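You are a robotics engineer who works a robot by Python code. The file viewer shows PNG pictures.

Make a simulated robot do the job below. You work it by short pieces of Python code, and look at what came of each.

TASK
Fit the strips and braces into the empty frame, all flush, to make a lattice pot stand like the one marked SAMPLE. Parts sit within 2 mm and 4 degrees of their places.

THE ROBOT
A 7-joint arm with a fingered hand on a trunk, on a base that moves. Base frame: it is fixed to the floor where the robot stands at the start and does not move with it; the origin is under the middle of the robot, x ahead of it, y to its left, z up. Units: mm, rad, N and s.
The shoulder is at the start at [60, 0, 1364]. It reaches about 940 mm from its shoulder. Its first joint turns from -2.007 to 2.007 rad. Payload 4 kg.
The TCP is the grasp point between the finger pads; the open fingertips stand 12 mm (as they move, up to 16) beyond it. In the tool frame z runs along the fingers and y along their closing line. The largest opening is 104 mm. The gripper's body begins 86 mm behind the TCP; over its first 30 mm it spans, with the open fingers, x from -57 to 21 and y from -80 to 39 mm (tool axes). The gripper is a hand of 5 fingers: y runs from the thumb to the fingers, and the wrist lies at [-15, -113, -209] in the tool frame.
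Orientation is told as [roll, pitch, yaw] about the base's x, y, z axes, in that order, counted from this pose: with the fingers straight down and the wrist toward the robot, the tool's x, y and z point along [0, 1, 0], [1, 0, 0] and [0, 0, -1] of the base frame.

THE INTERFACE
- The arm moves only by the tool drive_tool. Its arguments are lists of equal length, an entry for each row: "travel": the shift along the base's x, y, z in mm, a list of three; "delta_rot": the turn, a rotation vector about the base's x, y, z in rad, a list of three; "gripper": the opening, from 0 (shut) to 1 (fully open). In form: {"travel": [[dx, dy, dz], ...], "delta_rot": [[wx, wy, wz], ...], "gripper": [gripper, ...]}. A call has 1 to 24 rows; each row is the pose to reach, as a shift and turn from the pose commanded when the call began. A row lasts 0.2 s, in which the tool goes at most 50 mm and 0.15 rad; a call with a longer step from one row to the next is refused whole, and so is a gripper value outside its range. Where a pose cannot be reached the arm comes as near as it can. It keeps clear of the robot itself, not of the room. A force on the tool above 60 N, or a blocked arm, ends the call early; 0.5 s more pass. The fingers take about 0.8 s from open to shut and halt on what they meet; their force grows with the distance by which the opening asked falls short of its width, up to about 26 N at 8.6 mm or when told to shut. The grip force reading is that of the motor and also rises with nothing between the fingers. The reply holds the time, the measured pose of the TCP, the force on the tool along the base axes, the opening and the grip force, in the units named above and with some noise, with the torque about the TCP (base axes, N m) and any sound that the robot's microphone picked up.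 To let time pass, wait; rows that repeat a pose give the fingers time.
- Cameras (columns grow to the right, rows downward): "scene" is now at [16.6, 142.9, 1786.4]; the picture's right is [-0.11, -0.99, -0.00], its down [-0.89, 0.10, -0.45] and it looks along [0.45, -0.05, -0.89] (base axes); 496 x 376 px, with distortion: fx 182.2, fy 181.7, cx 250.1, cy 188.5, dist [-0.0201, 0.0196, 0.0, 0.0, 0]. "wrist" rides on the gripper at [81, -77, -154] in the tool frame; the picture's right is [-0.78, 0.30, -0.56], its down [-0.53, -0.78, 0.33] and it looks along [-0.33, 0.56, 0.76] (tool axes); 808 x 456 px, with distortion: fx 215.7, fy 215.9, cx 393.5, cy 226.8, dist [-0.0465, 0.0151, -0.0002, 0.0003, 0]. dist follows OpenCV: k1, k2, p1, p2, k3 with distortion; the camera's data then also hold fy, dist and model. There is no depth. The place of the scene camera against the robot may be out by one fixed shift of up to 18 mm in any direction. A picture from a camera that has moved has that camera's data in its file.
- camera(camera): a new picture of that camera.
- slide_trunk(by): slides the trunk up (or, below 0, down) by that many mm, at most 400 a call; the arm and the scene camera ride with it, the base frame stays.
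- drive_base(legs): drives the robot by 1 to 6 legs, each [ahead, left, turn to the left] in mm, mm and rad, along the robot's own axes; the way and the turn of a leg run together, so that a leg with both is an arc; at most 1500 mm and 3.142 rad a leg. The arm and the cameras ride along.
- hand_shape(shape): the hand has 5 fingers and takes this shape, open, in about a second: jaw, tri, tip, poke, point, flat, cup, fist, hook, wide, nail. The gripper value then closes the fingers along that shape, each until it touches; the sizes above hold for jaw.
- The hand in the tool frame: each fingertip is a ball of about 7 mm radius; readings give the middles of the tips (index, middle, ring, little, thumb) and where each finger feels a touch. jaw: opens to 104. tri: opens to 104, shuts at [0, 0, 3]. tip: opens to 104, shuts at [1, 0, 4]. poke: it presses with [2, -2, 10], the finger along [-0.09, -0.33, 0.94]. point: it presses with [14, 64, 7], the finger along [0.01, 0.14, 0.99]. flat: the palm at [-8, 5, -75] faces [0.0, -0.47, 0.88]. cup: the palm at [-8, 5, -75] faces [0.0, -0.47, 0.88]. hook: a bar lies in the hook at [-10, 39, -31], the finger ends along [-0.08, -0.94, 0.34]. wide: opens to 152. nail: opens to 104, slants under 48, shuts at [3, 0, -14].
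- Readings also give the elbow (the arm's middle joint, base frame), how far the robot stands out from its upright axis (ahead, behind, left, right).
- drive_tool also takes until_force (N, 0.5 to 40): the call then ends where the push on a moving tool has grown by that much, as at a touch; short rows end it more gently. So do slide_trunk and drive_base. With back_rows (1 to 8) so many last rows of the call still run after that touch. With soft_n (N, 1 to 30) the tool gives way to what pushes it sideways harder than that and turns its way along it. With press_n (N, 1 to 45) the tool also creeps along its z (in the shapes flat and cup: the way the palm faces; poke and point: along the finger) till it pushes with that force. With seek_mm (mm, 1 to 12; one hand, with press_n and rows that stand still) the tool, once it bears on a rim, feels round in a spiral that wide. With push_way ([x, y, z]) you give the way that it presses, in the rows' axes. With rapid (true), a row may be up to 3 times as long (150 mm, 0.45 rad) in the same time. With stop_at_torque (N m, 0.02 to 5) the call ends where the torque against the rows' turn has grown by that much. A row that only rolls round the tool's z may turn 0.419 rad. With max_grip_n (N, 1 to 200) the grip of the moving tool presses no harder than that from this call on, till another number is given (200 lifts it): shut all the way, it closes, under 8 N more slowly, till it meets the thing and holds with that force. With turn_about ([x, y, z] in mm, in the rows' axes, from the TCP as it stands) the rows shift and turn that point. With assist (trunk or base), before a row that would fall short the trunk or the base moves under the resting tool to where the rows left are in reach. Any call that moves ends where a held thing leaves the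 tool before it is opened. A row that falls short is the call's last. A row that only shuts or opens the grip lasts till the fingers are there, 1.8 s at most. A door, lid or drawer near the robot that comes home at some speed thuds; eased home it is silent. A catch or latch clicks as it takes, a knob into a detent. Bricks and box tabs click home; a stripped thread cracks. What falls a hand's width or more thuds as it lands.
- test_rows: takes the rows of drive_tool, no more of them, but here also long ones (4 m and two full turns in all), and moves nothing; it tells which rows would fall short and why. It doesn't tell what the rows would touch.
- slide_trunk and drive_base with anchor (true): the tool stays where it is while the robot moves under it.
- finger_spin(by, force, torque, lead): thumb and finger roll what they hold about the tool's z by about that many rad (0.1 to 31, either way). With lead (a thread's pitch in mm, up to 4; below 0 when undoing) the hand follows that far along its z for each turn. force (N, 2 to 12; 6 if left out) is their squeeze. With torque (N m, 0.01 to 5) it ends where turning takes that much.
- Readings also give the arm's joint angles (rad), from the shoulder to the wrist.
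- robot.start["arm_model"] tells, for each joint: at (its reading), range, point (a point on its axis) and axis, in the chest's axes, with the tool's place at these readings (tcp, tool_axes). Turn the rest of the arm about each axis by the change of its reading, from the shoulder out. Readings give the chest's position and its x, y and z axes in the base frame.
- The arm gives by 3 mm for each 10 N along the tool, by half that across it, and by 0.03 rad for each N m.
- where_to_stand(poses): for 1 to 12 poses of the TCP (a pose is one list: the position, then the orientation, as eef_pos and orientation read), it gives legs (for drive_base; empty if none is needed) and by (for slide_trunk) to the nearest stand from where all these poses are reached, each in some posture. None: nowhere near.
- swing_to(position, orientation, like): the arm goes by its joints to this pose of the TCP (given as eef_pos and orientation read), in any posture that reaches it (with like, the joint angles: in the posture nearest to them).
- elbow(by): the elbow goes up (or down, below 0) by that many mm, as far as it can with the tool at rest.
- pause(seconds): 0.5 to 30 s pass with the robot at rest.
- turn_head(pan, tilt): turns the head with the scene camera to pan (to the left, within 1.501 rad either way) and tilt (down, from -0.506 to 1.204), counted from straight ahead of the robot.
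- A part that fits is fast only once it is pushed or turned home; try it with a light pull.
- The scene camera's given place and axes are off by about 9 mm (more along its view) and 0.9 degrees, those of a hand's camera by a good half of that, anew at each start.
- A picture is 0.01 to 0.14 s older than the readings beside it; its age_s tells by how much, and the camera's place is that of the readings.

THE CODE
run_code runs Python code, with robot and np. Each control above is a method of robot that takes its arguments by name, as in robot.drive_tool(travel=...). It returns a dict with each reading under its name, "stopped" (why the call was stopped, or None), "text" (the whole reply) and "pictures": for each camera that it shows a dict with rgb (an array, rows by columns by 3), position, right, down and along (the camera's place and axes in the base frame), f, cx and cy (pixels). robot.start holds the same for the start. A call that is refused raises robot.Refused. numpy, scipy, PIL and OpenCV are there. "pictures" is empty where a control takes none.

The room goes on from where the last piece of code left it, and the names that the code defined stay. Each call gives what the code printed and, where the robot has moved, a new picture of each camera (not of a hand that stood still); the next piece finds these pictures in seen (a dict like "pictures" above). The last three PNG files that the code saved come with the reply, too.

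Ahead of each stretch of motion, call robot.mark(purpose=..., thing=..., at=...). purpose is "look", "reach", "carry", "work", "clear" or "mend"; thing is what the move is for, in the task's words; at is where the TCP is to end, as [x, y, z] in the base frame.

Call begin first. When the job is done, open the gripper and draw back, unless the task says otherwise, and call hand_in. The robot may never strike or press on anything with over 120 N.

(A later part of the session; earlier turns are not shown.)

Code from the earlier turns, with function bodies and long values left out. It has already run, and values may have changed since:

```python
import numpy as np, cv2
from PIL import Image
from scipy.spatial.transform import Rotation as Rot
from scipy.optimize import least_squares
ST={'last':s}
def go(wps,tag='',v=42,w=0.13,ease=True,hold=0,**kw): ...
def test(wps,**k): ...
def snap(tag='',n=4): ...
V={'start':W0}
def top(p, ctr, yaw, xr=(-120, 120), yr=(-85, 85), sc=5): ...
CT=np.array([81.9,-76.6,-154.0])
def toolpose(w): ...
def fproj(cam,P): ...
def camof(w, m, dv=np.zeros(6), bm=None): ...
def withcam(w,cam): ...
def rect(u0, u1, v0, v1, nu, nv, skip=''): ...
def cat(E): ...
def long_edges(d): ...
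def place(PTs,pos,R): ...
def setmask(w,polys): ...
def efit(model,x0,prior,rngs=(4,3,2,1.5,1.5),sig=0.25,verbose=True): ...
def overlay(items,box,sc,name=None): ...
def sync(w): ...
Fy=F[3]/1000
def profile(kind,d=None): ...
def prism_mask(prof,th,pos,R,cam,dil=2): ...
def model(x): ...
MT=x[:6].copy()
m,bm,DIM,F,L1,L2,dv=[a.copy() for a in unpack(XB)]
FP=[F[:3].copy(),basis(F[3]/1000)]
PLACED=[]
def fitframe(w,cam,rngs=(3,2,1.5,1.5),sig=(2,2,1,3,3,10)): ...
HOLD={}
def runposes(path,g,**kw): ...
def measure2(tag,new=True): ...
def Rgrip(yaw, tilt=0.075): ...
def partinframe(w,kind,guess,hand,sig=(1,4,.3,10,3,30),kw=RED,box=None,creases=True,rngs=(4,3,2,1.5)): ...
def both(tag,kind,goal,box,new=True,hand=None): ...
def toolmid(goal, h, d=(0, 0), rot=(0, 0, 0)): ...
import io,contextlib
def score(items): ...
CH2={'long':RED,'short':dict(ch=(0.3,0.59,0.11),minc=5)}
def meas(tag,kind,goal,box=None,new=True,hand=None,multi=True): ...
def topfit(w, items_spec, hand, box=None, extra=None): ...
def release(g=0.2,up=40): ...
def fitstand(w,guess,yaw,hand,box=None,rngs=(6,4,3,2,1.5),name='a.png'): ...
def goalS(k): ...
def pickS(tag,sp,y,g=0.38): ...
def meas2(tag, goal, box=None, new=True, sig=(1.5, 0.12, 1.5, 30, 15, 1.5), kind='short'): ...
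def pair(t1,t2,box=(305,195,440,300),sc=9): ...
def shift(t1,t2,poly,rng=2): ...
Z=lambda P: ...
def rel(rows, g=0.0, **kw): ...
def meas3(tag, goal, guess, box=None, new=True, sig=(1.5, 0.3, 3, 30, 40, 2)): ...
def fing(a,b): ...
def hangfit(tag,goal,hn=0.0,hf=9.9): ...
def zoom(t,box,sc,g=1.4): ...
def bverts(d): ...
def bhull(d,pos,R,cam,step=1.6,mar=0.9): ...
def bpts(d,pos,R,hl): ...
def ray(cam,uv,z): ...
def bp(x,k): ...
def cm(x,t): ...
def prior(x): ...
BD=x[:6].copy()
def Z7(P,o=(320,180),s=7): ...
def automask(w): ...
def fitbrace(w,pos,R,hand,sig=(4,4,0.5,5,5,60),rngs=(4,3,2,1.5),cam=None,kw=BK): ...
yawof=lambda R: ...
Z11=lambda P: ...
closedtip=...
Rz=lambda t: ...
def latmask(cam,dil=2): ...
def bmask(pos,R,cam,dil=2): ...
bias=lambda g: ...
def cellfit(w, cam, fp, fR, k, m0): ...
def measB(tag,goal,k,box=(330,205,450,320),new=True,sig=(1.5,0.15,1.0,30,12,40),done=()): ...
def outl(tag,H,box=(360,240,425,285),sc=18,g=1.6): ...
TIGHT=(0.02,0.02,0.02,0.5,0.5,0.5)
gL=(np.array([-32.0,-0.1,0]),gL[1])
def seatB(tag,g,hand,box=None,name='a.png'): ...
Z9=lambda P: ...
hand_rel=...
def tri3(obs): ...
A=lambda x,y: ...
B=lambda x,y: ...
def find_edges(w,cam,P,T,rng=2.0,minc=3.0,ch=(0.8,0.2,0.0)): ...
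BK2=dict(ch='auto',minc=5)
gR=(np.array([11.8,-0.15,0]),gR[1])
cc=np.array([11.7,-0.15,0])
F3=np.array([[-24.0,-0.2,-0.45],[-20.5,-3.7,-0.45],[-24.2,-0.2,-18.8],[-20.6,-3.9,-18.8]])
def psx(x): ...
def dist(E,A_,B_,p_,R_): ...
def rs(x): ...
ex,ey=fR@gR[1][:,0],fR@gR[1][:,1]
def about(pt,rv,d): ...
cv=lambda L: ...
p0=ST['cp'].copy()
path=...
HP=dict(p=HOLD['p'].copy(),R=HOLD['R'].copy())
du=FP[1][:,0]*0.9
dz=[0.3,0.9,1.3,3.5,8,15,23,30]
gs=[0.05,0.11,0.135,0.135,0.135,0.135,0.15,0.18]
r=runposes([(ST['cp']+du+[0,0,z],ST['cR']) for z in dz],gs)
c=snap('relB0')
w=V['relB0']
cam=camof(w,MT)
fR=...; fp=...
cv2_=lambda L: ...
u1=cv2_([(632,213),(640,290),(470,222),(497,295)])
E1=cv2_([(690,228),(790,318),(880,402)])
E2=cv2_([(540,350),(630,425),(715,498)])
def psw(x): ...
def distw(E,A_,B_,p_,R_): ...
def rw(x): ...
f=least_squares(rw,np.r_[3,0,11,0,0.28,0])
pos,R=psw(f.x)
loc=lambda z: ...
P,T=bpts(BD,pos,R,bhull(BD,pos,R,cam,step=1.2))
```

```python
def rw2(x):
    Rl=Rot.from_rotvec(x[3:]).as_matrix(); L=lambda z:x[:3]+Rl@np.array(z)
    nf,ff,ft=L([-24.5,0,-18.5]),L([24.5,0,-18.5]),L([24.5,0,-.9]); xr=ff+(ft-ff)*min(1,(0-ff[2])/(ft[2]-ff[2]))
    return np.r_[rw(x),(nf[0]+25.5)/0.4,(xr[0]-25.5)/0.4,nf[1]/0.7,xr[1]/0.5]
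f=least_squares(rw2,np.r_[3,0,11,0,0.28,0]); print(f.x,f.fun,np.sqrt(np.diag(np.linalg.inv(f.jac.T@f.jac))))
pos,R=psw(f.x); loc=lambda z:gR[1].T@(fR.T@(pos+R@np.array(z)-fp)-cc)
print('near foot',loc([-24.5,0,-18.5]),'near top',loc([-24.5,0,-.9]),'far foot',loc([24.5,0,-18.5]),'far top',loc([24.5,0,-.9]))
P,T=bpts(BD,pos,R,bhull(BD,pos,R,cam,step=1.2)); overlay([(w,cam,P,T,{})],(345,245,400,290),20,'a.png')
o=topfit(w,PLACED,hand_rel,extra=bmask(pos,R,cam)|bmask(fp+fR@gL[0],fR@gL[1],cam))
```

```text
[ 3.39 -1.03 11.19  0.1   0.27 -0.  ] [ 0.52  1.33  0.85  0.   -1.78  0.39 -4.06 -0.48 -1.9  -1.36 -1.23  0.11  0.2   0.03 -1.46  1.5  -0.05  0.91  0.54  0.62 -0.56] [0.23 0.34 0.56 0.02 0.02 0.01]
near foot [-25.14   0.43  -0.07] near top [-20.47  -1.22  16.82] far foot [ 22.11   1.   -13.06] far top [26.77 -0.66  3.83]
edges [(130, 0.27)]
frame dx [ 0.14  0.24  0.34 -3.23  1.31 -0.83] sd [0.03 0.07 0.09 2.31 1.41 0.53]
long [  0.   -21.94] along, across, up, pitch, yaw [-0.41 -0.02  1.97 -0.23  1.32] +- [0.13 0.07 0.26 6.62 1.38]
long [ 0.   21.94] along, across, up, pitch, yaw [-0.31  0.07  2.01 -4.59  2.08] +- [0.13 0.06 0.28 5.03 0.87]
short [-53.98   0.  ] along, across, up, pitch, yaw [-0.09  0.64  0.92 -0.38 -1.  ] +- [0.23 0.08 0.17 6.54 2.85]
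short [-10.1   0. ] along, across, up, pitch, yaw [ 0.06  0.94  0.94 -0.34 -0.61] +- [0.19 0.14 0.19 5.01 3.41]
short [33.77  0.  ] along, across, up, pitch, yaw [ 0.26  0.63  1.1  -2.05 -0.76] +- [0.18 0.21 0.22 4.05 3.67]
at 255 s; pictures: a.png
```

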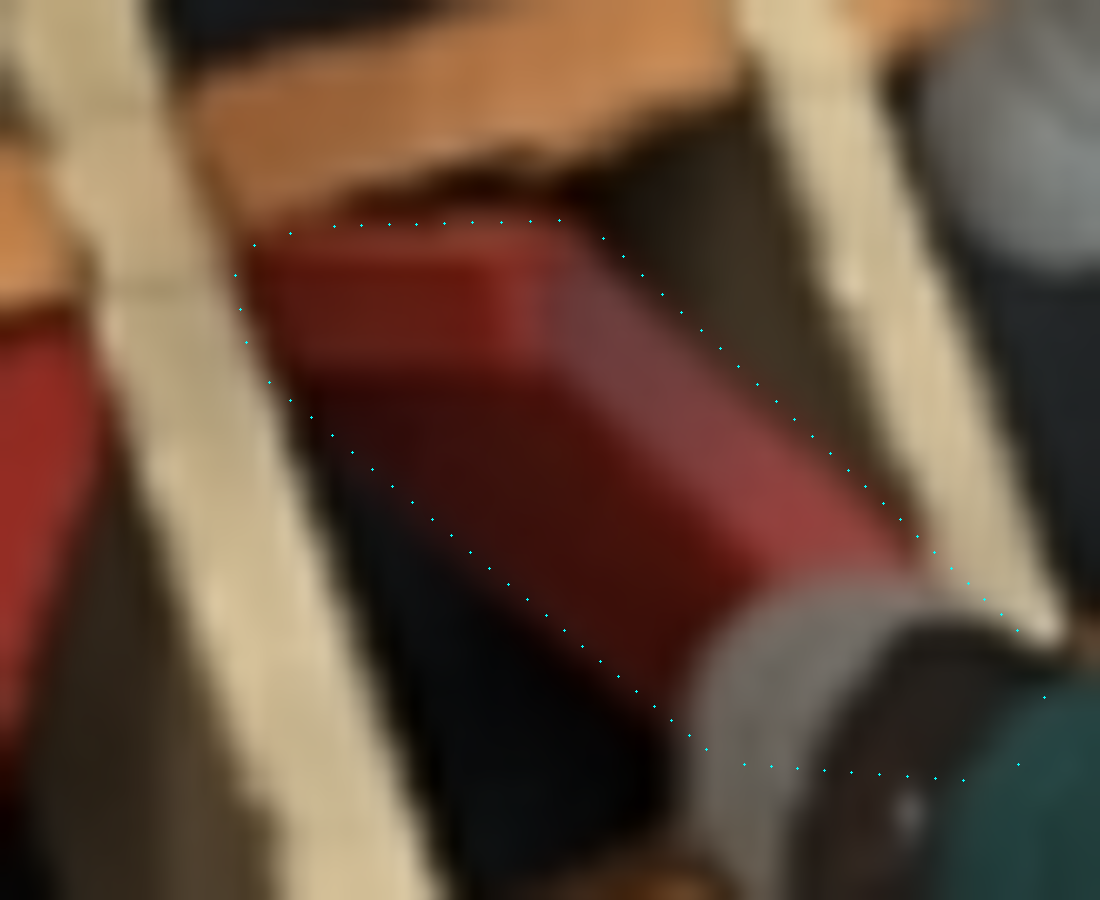

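```python
posJ,RJ=pos.copy(),R.copy(); fJ=(fp,fR)
for tg,hd in(('b0d',closedtip),('b0g',closedtip),('b0h',closedtip),('relB1',hand_rel)):
    w=V[tg]; cam=camof(w,MT); a,b=toolpose(w); print(tg)
    ex_=bmask(fp+fR@gL[0],fR@gL[1],cam)
    if tg[0]=='b': ex_=ex_|bmask(a+b@HP['p'],b@HP['R'],cam,5)
    o=topfit(w,PLACED,hd,extra=ex_)
Image.fromarray(zoom('relB0',(200,190,450,456),4,1.2)).save('a.png'); Image.fromarray(zoom('b0g',(200,185,450,456),4,1.2)).save('b.png')
```

```text
b0d
edges [(132, 0.29)]
frame dx [-0.36 -0.59  0.2  -1.16  0.19  0.83] sd [0.03 0.07 0.09 2.41 1.36 0.52]
long [  0.   -21.94] along, across, up, pitch, yaw [ -0.53  -0.03   2.91 -11.74   1.02] +- [0.08 0.07 0.28 7.07 1.34]
long [ 0.   21.94] along, across, up, pitch, yaw [-0.25  0.32 -1.3  -8.43  0.12] +- [0.09 0.08 0.4  7.6  1.28]
short [-53.98   0.  ] along, across, up, pitch, yaw [-0.36  0.62  0.9  -1.4  -1.1 ] +- [0.25 0.07 0.17 7.14 2.54]
short [-10.1   0. ] along, across, up, pitch, yaw [-0.26  0.54  1.12 -2.03 -1.3 ] +- [0.2  0.12 0.19 5.46 3.3 ]
short [33.77  0.  ] along, across, up, pitch, yaw [-0.06  0.98  0.93 -1.73 -0.05] +- [0.18 0.19 0.22 4.36 3.61]
b0g
edges [(131, 0.29)]
frame dx [-0.53 -1.15 -0.01  0.18  0.55 -0.81] sd [0.03 0.07 0.08 2.14 1.29 0.53]
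long [  0.   -21.94] along, across, up, pitch, yaw [-0.24 -0.02  1.2  -2.96  0.84] +- [0.12 0.08 0.22 6.02 1.46]
long [ 0.   21.94] along, across, up, pitch, yaw [  0.14   0.41  -1.26 -10.44   1.01] +- [0.13 0.07 0.38 7.59 1.13]
short [-53.98   0.  ] along, across, up, pitch, yaw [-0.28  0.64  0.72  0.33 -0.35] +- [0.24 0.07 0.14 6.11 2.94]
short [-10.1   0. ] along, across, up, pitch, yaw [ 0.18  1.05  1.03 -0.06 -0.09] +- [0.19 0.13 0.16 4.61 3.49]
short [33.77  0.  ] along, across, up, pitch, yaw [ 0.25  1.1   0.94  0.66 -0.51] +- [0.18 0.21 0.19 3.73 3.72]
b0h
edges [(132, 0.29)]
frame dx [-0.58  1.08  0.33 -2.3   1.37 -0.83] sd [0.03 0.06 0.07 1.78 1.09 0.47]
long [  0.   -21.94] along, across, up, pitch, yaw [-0.28 -0.1   1.33 -2.73  3.39] +- [0.11 0.09 0.2  5.74 1.55]
long [ 0.   21.94] along, across, up, pitch, yaw [ 0.02  0.47 -1.32 -2.12  4.82] +- [0.12 0.06 0.26 4.74 0.91]
short [-53.98   0.  ] along, across, up, pitch, yaw [-0.33  0.58  0.52 -1.8  -0.55] +- [0.24 0.07 0.13 5.8  2.99]
short [-10.1   0. ] along, across, up, pitch, yaw [-0.15  0.69  0.36 -1.48 -0.63] +- [0.19 0.13 0.15 4.32 3.54]
short [33.77  0.  ] along, across, up, pitch, yaw [0.14 0.83 0.65 1.56 0.09] +- [0.18 0.21 0.16 3.72 3.76]
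relB1
edges [(130, 0.18)]
frame dx [ 0.15 -0.38 -0.79 -1.12 -0.89 -0.23] sd [0.1  0.06 0.07 1.34 1.76 0.76]
long [  0.   -21.94] along, across, up, pitch, yaw [ -0.83  -0.76   0.77 -12.57  -8.75] +- [0.11 0.12 0.18 2.34 1.54]
long [ 0.   21.94] along, across, up, pitch, yaw [ 0.37 -0.78  0.99  4.63  0.4 ] +- [0.13 0.19 0.21 2.56 2.3 ]
short [-53.98   0.  ] along, across, up, pitch, yaw [ 0.16  0.36 -0.86 -1.28  2.29] +- [0.42 0.22 1.12 8.85 1.86]
short [-10.1   0. ] along, across, up, pitch, yaw [-0.33 -0.18  0.5  -0.64  3.21] +- [0.47 0.1  1.32 9.72 1.46]
short [33.77  0.  ] along, across, up, pitch, yaw [ 0.25 -0.17 -0.83  2.44  1.34] +- [0.36 0.28 0.9  7.86 2.52]
at 255 s; pictures: a.png, b.png
```

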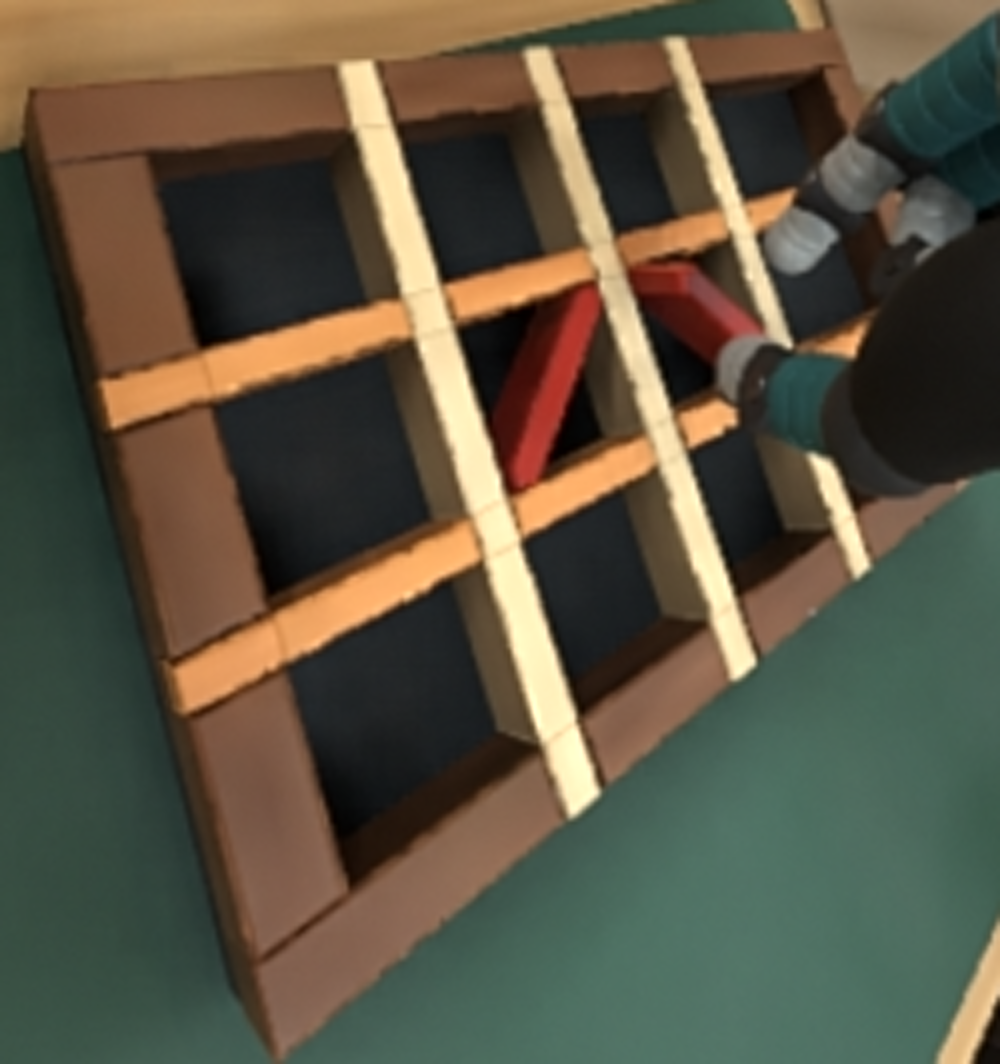

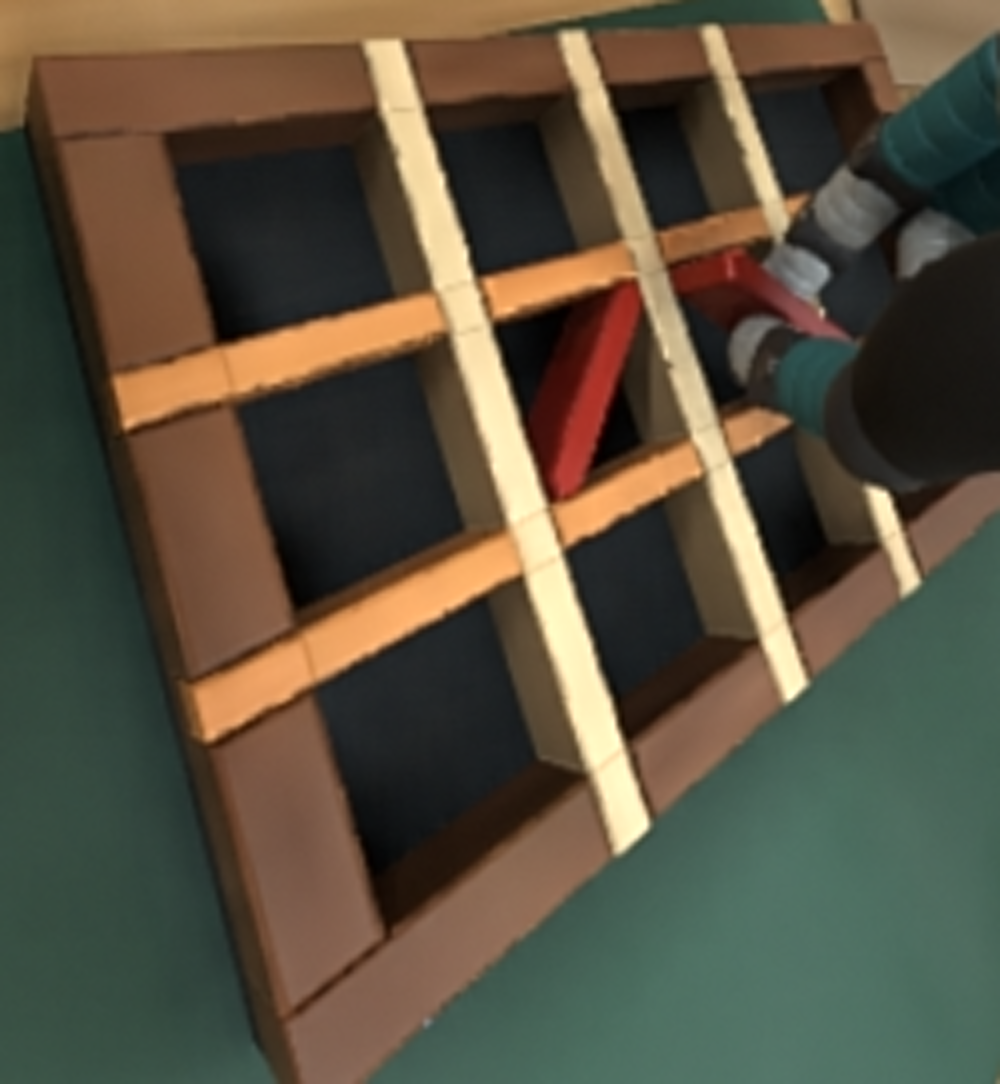

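```python
fp,fR=fJ; ex,ey=fR@gR[1][:,0],fR@gR[1][:,1]; C0=fp+fR@cc
Rp=Rgrip(Fy-np.pi/4-0.02)
tipc=np.array([0.8,0.7,3.2])
def tipat(x_,y_,w_): return C0+x_*ex+y_*ey+[0,0,w_+6.5]-Rp@tipc   # lowest point of the shut tips at height w_
p1=tipat(-12.5,-1.0,23.5); print(p1,ST['cp'],'camera at the end',tipat(-15,0,-1)+Rp@CT)
p0,R_0=ST['cp'].copy(),ST['cR'].copy(); wv=Rot.from_matrix(Rp@R_0.T).as_rotvec()
path=[(p0+(p1-p0)*f_+[0,0,z_],Rot.from_rotvec(wv*f_).as_matrix()@R_0) for f_,z_ in((0.15,1.5),(0.45,2),(0.75,1.5),(0.95,0.5),(1,0))]
robot.mark(purpose='mend',thing='second brace',at=[float(v) for v in tipat(-15,0,0)])
r=runposes(path,[0.14,0.08,0.03,0,0],until_force=3); print(r['fingertips'],r.get('touch'))
c=snap('pr0'); sync(c); a,b=toolpose(c); cam=camof(c,MT); setmask(c,closedtip); c['mask']|=latmask(cam)|bmask(posJ,RJ,cam)
fp2,fR2,it2=fitframe(c,cam)
for k in(0,4): print('tip in cell axes',gR[1].T@(fR2.T@(a+b@np.array(r['fingertips'][k])-fp2)-cc))
pj=fp2+fR2@fR.T@(posJ-fp); Rj=fR2@fR.T@RJ
P,T=bpts(BD,pj,Rj,bhull(BD,pj,Rj,cam,step=1.2)); overlay([(c,cam,P,T,{})]+it2,(345,225,435,310),12,'a.png')
```

```text
[700.43 -24.5  844.88] [691.41 -30.69 843.33] camera at the end [720.26  95.07 968.2 ]
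t 256.4 stop None pos [699.7, -25.1, 844.1] ori [0.002, -0.074, -0.969] F [0.7, 0.2, 0.1] T [-0.01, 0.02, -0.01] w 0.4 gf 11.9
[[2.1, 2.9, 3.9], [-9.0, -3.2, -50.0], [-24.7, -7.7, -58.2], [-35.9, -8.1, -63.3], [-0.7, -6.7, 2.8]] None
tool [699.57 -24.   844.46] [   0.97  -75.75 -966.3 ]
edges [(129, 0.21)]
frame dx [-0.82  0.35  0.45  1.33  0.07  2.09] sd [0.03 0.07 0.1  2.54 1.55 0.54]
tip in cell axes [-12.6    1.01  28.9 ]
tip in cell axes [-10.02  -8.71  29.28]
at 256 s; pictures: scene, wrist, a.png
```

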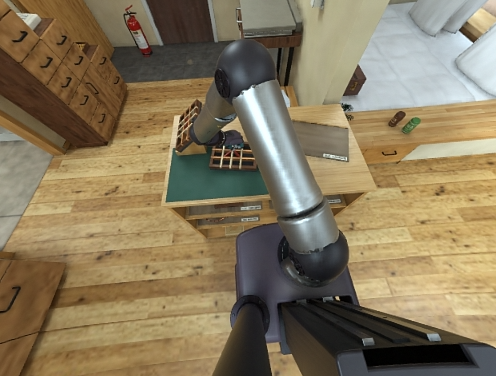

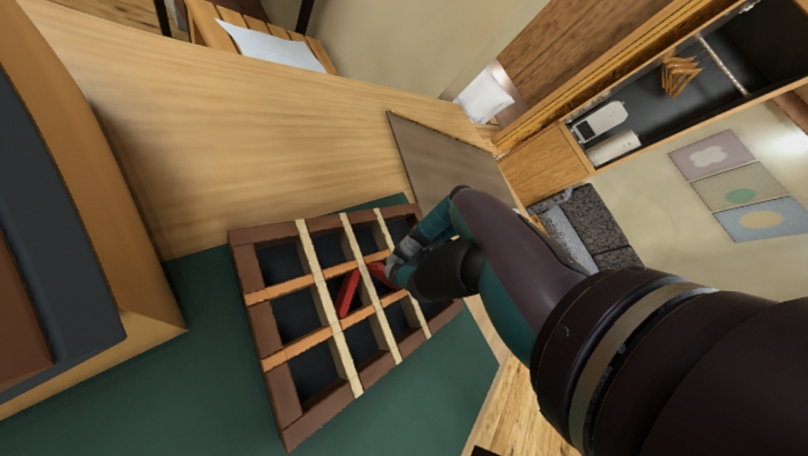

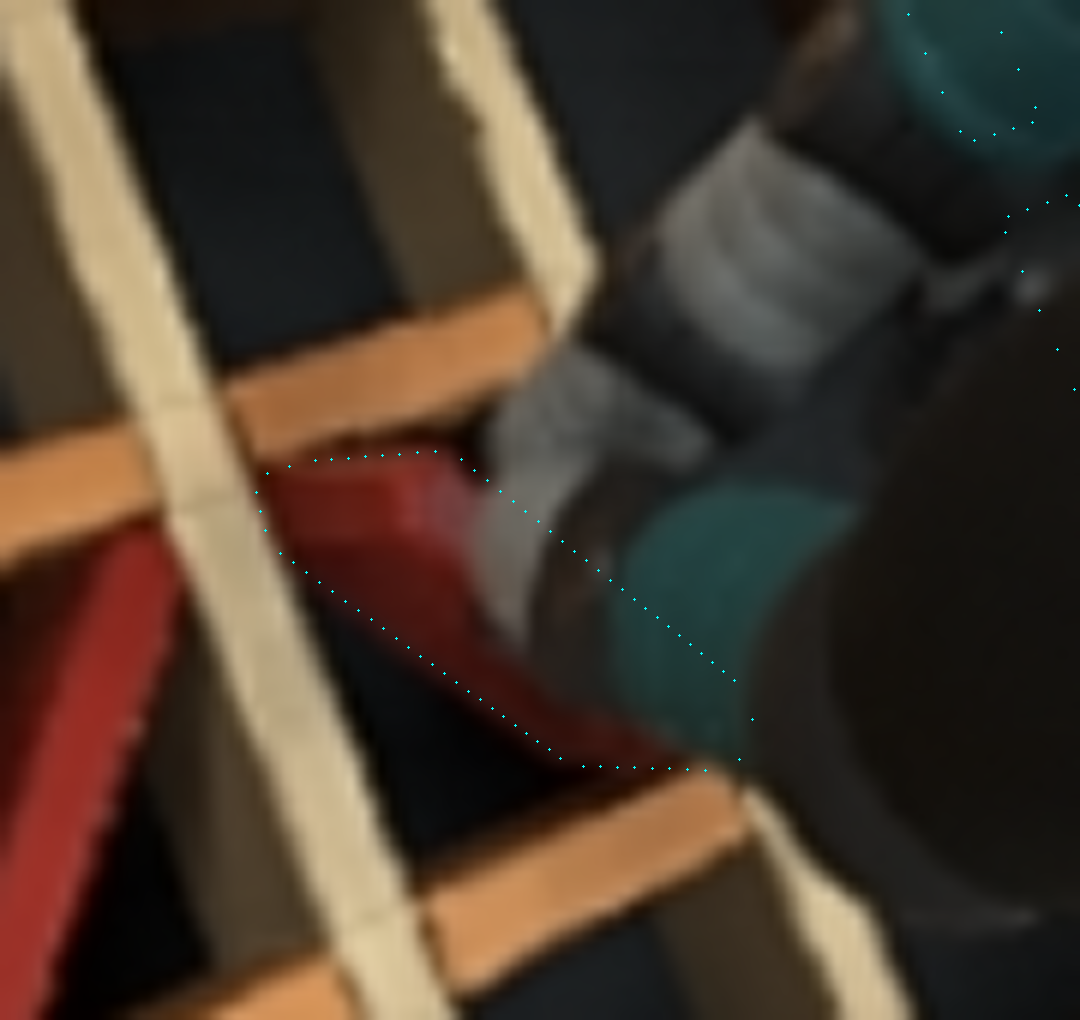

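```python
p0=ST['cp'].copy()
prof=[(-1.0,1.5,1.5),(-1.5,2.1,3.5),(-1.5,2.1,5.5),(-1.5,2.1,7),(-1.5,2.1,8.3),(-1.6,2.2,9.6),(-1.8,2.3,11),(-2.1,2.4,12.6),(-2.5,2.5,14.4),(-2.9,2.6,16.3),(-3.3,2.7,18.2),(-3.7,2.8,20),(-4,2.9,21.6),(-4.2,3,23),(-4.3,3,24.2),(-4.3,3,25.3),(-4.3,3,26.3)]
r=runposes([(p0+x_*ex+y_*ey-[0,0,z_],ST['cR']) for x_,y_,z_ in prof],0.0,until_force=7); print(r['fingertips'],r.get('touch'))
c=snap('pr1'); sync(c); a,b=toolpose(c); cam=camof(c,MT); setmask(c,closedtip); c['mask']|=latmask(cam)|bmask(posJ,RJ,cam)
fp2,fR2,it2=fitframe(c,cam)
for k in(0,4): print('tip in cell axes',gR[1].T@(fR2.T@(a+b@np.array(r['fingertips'][k])-fp2)-cc))
pj=fp2+fR2@cc; Rj=fR2@gR[1]
P,T=bpts(BD,pj,Rj,bhull(BD,pj,Rj,cam,step=1.2)); overlay([(c,cam,P,T,{})]+it2,(345,225,435,310),12,'a.png')
```

```text
t 260.3 stop stopped in row 17: the force on the tool changed by as much as was asked; the commanded pose now lies on the row's line, as far along as the tool got pos [704.8, -26.2, 822.0] ori [0.002, -0.074, -0.969] F [-0.2, 0.2, 1.5] T [-0.04, -0.03, -0.01] w 0.4 gf 11.9
[[2.1, 2.9, 3.9], [-9.7, -2.1, -59.1], [-26.1, -5.5, -66.0], [-36.9, -5.4, -71.5], [-0.7, -6.7, 2.8]] None
tool [705.28 -24.73 822.67] [   1.68  -76.51 -966.73]
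edges [(127, 0.2)]
frame dx [-0.63 -0.09 -0.32  2.11 -1.69  1.27] sd [0.03 0.08 0.09 2.42 1.52 0.52]
tip in cell axes [-17.23   5.11   7.86]
tip in cell axes [-14.65  -4.6    8.25]
at 260 s; pictures: scene, wrist, a.png
```

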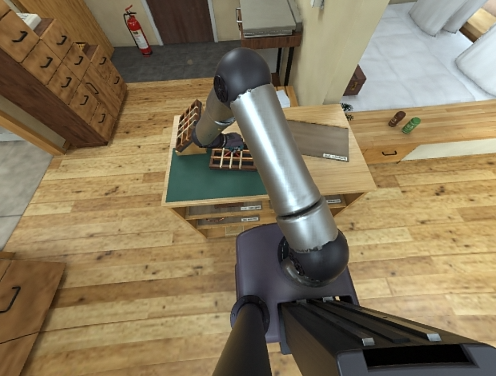

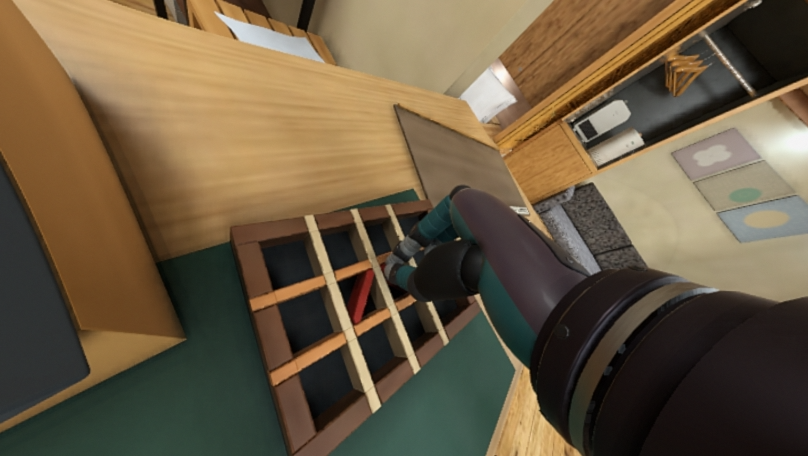

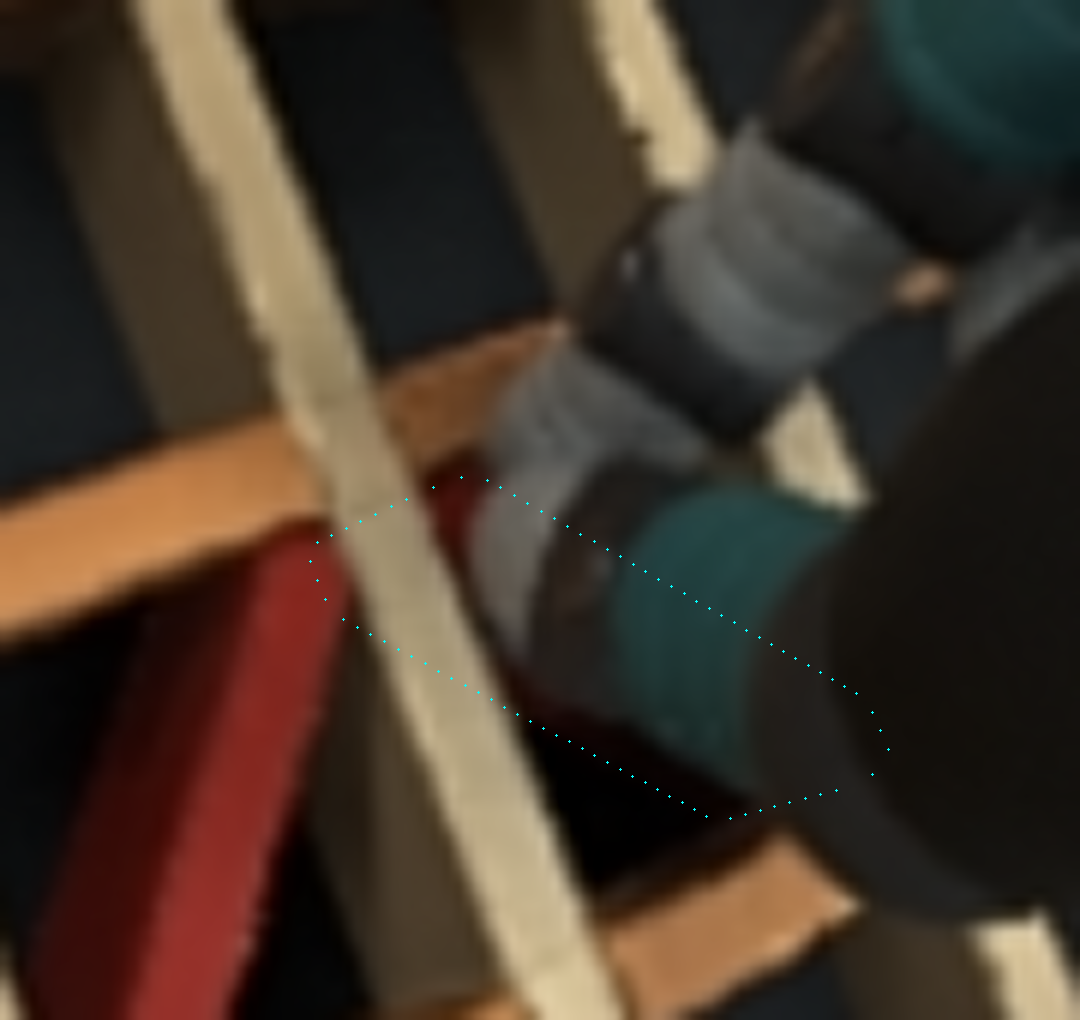

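```python
p0=ST['cp'].copy(); R_0=ST['cR']
pe=p0+[-22,-22,70]
robot.mark(purpose='clear',thing='second brace',at=[float(v) for v in pe])
r=go([(p0+[0,0,14],R_0,0.0,7),(p0+[-8,-8,42],R_0,0.45,18),(pe,Rgrip(-0.85),1.0,20)],v=20,w=0.1)
c=snap('fin1'); sync(c)
Image.fromarray(zoom('fin1',(200,160,450,440),4,1.15)).save('a.png')
```

```text
t 262.5 stop None pos [682.7, -46.7, 893.1] ori [0.0, -0.075, -0.854] F [-0.6, 0.2, 0.4] T [0.0, 0.01, 0.0] w 98.2 gf 0.0
tool [682.9  -45.98 892.84] [   0.69  -76.35 -853.41]
at 263 s; pictures: scene, wrist, a.png
```

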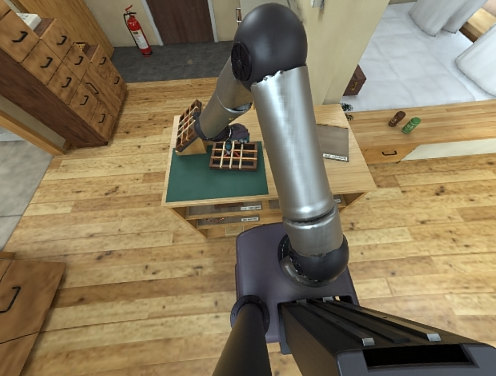

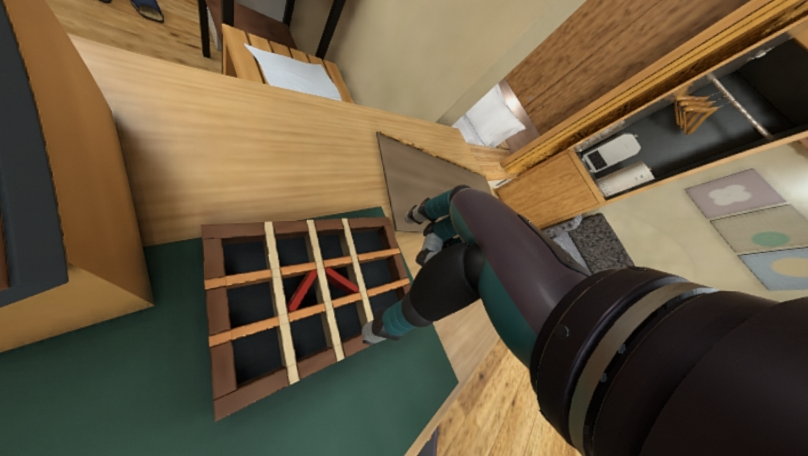

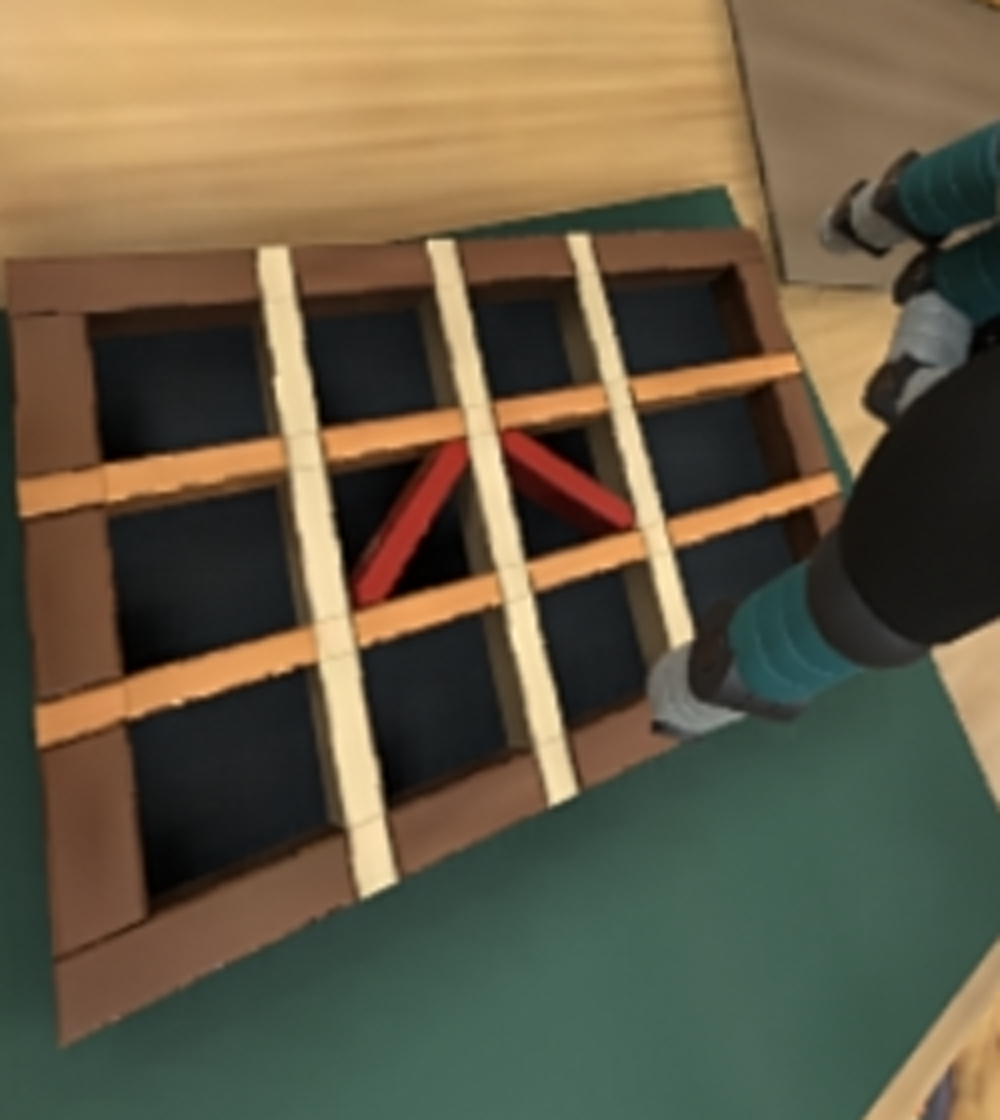

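```python
hand_open=[Z7([(640,690),(690,630),(730,600),(810,550),(860,420),(860,380),(815,230),(900,140),(3000,-300),(3000,3000),(1000,700),(800,730),(660,745)],(200,160),4)]
seatB('fin1',gL,hand_open); seatB('fin1',gR,hand_open,(280,255,370,320),'b.png')
pe=np.array([585,-120,955.]); wps=[(pe,Rgrip(-0.2),1.0)]
t=test(wps,v=25,w=0.09)
if 'every row' in t['text']:
    robot.mark(purpose='clear',thing='pot stand',at=[float(v) for v in pe])
    r=go(wps,v=25,w=0.09)
    c=snap('fin2'); sync(c)
    cam=camof(c,MT); Image.fromarray(top(withcam(c,cam),FP[0],Fy,xr=(-120,120),yr=(-88,88),sc=5)).save('a.png')
```

```text
edges [(143, 0.21)]
frame dx [-0.31  0.22  0.29  0.8   1.89 -0.13] sd [0.03 0.06 0.12 2.51 1.27 0.6 ]
brace dx [ 0.12  0.06  1.36  7.6   6.59 36.39] sd [ 0.47  0.26  1.66  6.12 18.46  4.22] score 54 of 81
seat [0.05 0.13 1.36] [ 7.6   6.59 36.39]
edges [(143, 0.21)]
frame dx [-0.31  0.22  0.29  0.8   1.89 -0.13] sd [0.03 0.06 0.12 2.51 1.27 0.6 ]
brace dx [-0.    0.02  0.71 -3.57 -1.08  3.31] sd [ 0.5   0.38  0.89  7.71 17.65  8.24] score 37 of 67
seat [0.02 0.02 0.71] [-3.57 -1.08  3.31]
every row is in reach
fingertips at the last pose, as now bent (base frame): [[641.0, -132.0, 958.0], [575.0, -128.0, 1003.0], [569.0, -143.0, 1010.0], [565.0, -154.0, 1017.0], [527.0, -110.0, 949.0]]
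t 264.8 stop None pos [585.1, -121.9, 954.3] ori [-0.002, -0.069, -0.198] F [-0.4, 0.2, 0.8] T [0.06, 0.0, 0.01] w 98.7 gf 0.0
tool [ 586.16 -122.75  953.64] [  -2.03  -70.48 -194.94]
at 265 s; pictures: scene, wrist, b.png, a.png
```

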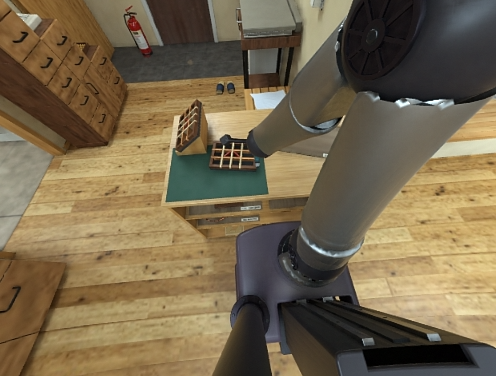

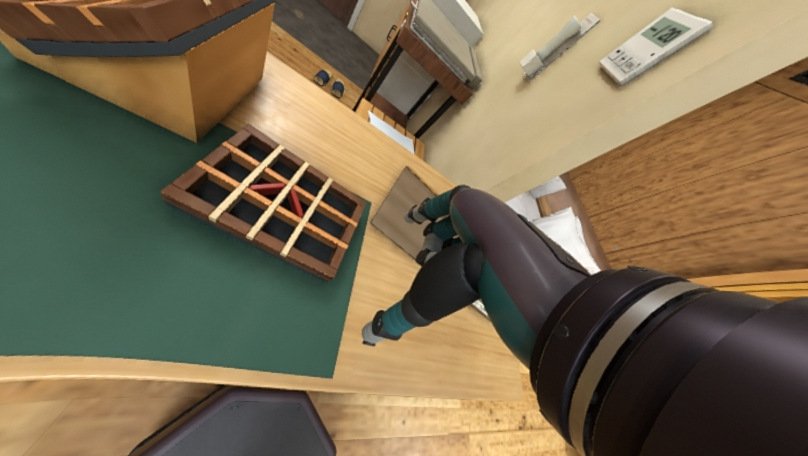

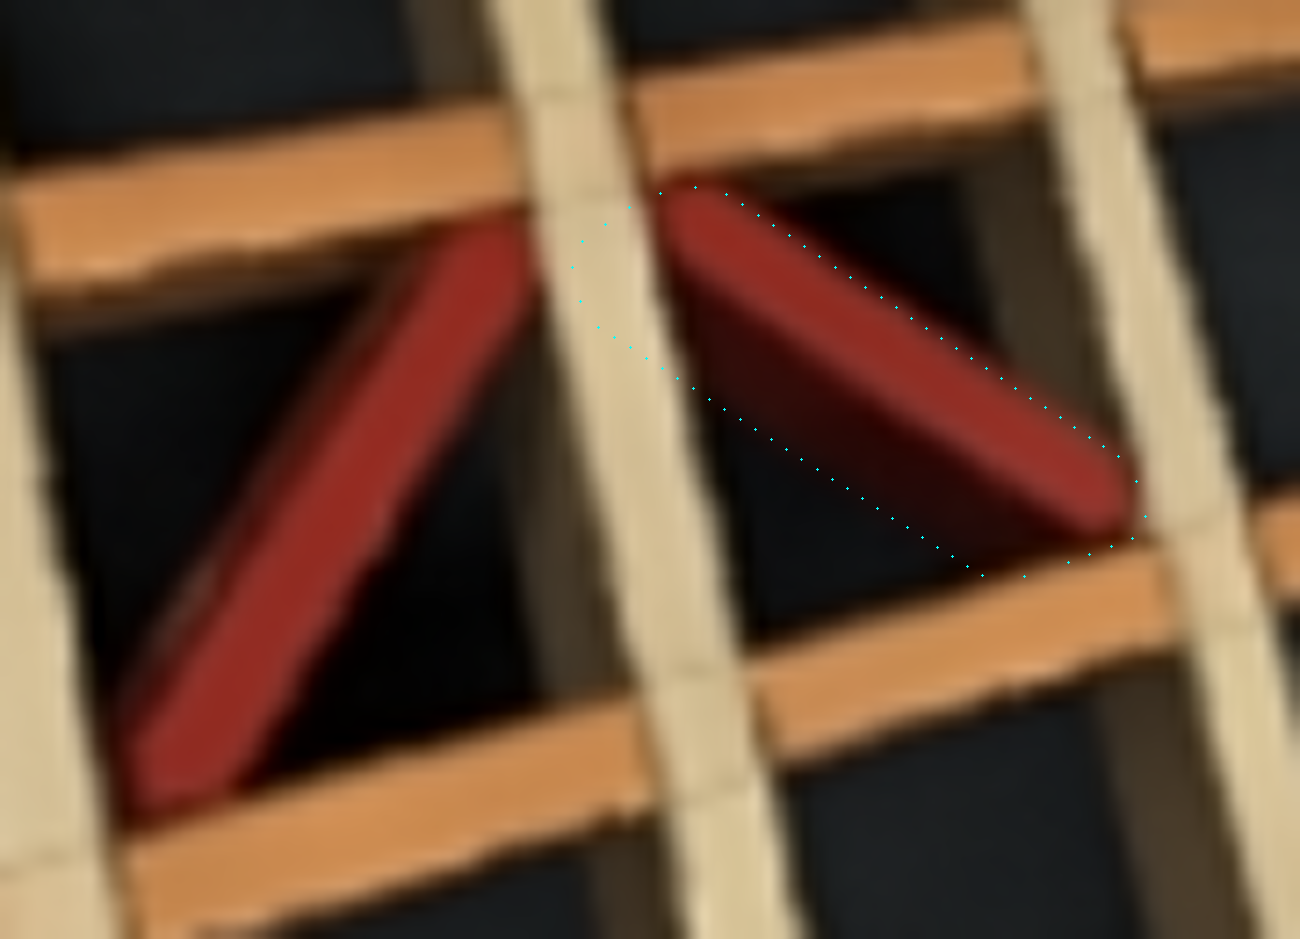

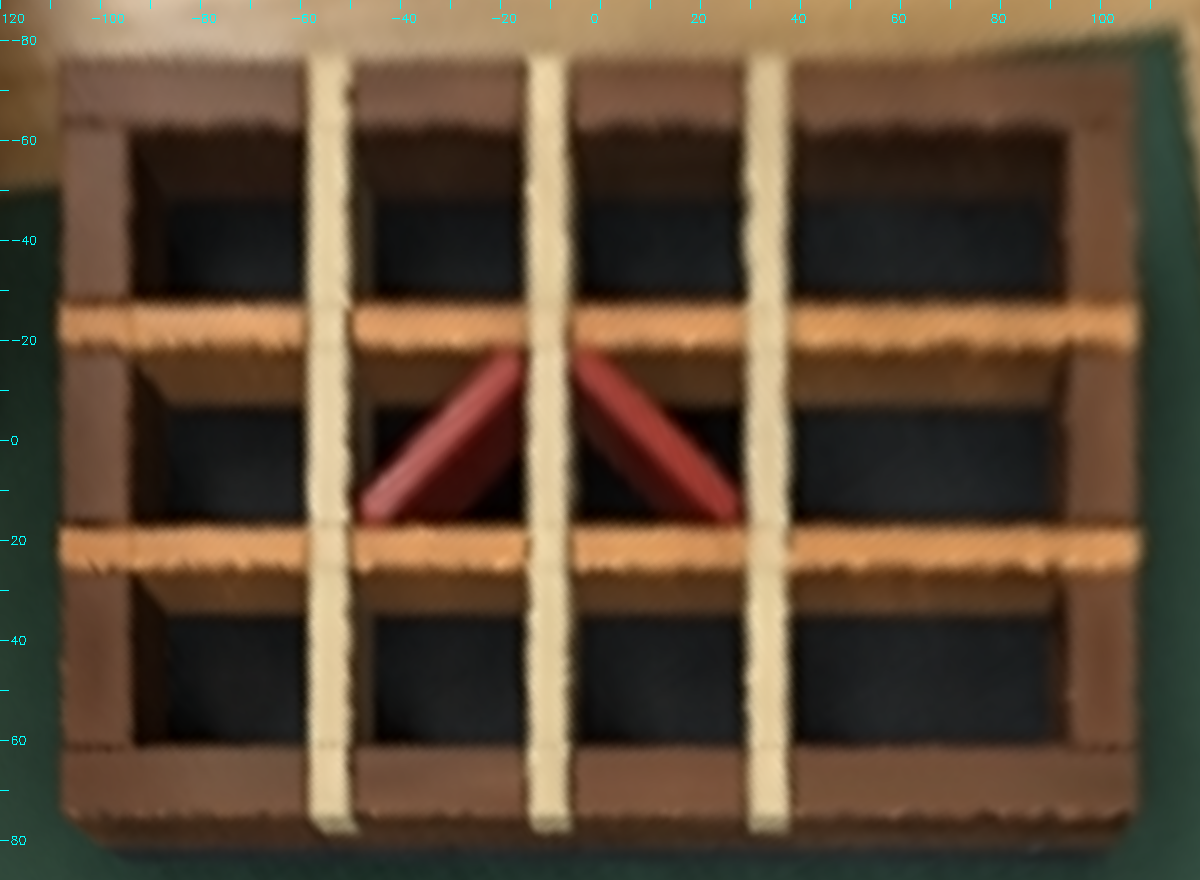

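```python
VW=[]
for tg in('fin1','fin2'):
    w=V[tg]; cam=camof(w,MT); setmask(w,hand_open); m0=w['mask'].copy(); w['mask']=m0|latmask(cam)
    with contextlib.redirect_stdout(io.StringIO()): fp,fR,_=fitframe(w,cam)
    m=m0.copy()
    for k2,u,R2 in PLACED:
        L=profile(k2)[0][:,0].max(); m|=prism_mask(np.array([(-L,0),(-L,-.5),(L,-.5),(L,0)]),DIM[6],fp+fR@u,fR@R2,cam,1)
    VW.append((w,cam,fp,fR,m0,m)); print('frame',fp)
for nm,g in(('left brace',gL),('right brace',gR)):
    for v in VW: v[0]['mask']=v[5]
    ps=lambda x,v:(v[2]+v[3]@(g[0]+g[1]@x[:3]),v[3]@g[1]@Rot.from_rotvec(x[3:]/1000).as_matrix()); x=np.zeros(6)
    hl=[bhull(BD,*ps(x,v),v[1],step=1.2) for v in VW]
    x,sd,_=efit(lambda x:[(v[0],v[1],*bpts(BD,*ps(x,v),h),BK2) for v,h in zip(VW,hl)],x,lambda x:x/[.7,1,4,50,50,60],rngs=(2.5,1.5,1.2),verbose=False)
    print(nm,'mm',x[:3],'deg',np.degrees(x[3:]/1000),'+-',sd[:3])
for k2,u,R2 in PLACED:
    for v in VW: v[0]['mask']=v[4]|bmask(v[2]+v[3]@gL[0],v[3]@gL[1],v[1],1)|bmask(v[2]+v[3]@gR[0],v[3]@gR[1],v[1],1)
    ed=long_edges(DIM) if k2=='long' else cat(rect(-DIM[1]/2,DIM[1]/2,-DIM[6]/2,DIM[6]/2,40,4))
    ps=lambda x,v:(v[2]+v[3]@(u+R2@x[:3]),v[3]@R2@Rot.from_rotvec([0,x[3]/1000,x[4]/1000]).as_matrix())
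    x,sd,_=efit(lambda x:[(v[0],v[1],*place(ed,*ps(x,v)),CH2[k2]) for v in VW],np.zeros(5),lambda x:x/[2,1,3,20,10],rngs=(2,1.5,1.2),verbose=False)
    print(k2,u[:2],'mm',x[:3],'deg',np.degrees(x[3:]/1000))
```

```text
frame [694.14 -20.97 811.72]
frame [694.75 -21.18 811.04]
left brace mm [ 0.29 -0.27 -0.24] deg [0.83 1.68 1.98] +- [0.49 0.05 0.13]
right brace mm [ 0.   -0.02  0.72] deg [-0.36 -0.12  0.18] +- [0.7  0.81 1.89]
long [  0.   -21.94] mm [-0.31 -0.14  0.02] deg [-0.06 -0.01]
long [ 0.   21.94] mm [-0.78  0.47 -0.14] deg [-0.1  -0.01]
short [-53.98   0.  ] mm [-0.11  0.23  0.23] deg [-0.21 -0.08]
short [-10.1   0. ] mm [-0.09  0.32  0.14] deg [-0.32  0.  ]
short [33.77  0.  ] mm [ 0.14  0.21 -0.02] deg [-0.36  0.06]
at 265 s; pictures: none, as the robot has not moved
```

Request:
hand_in()

```text
Handed in.
```

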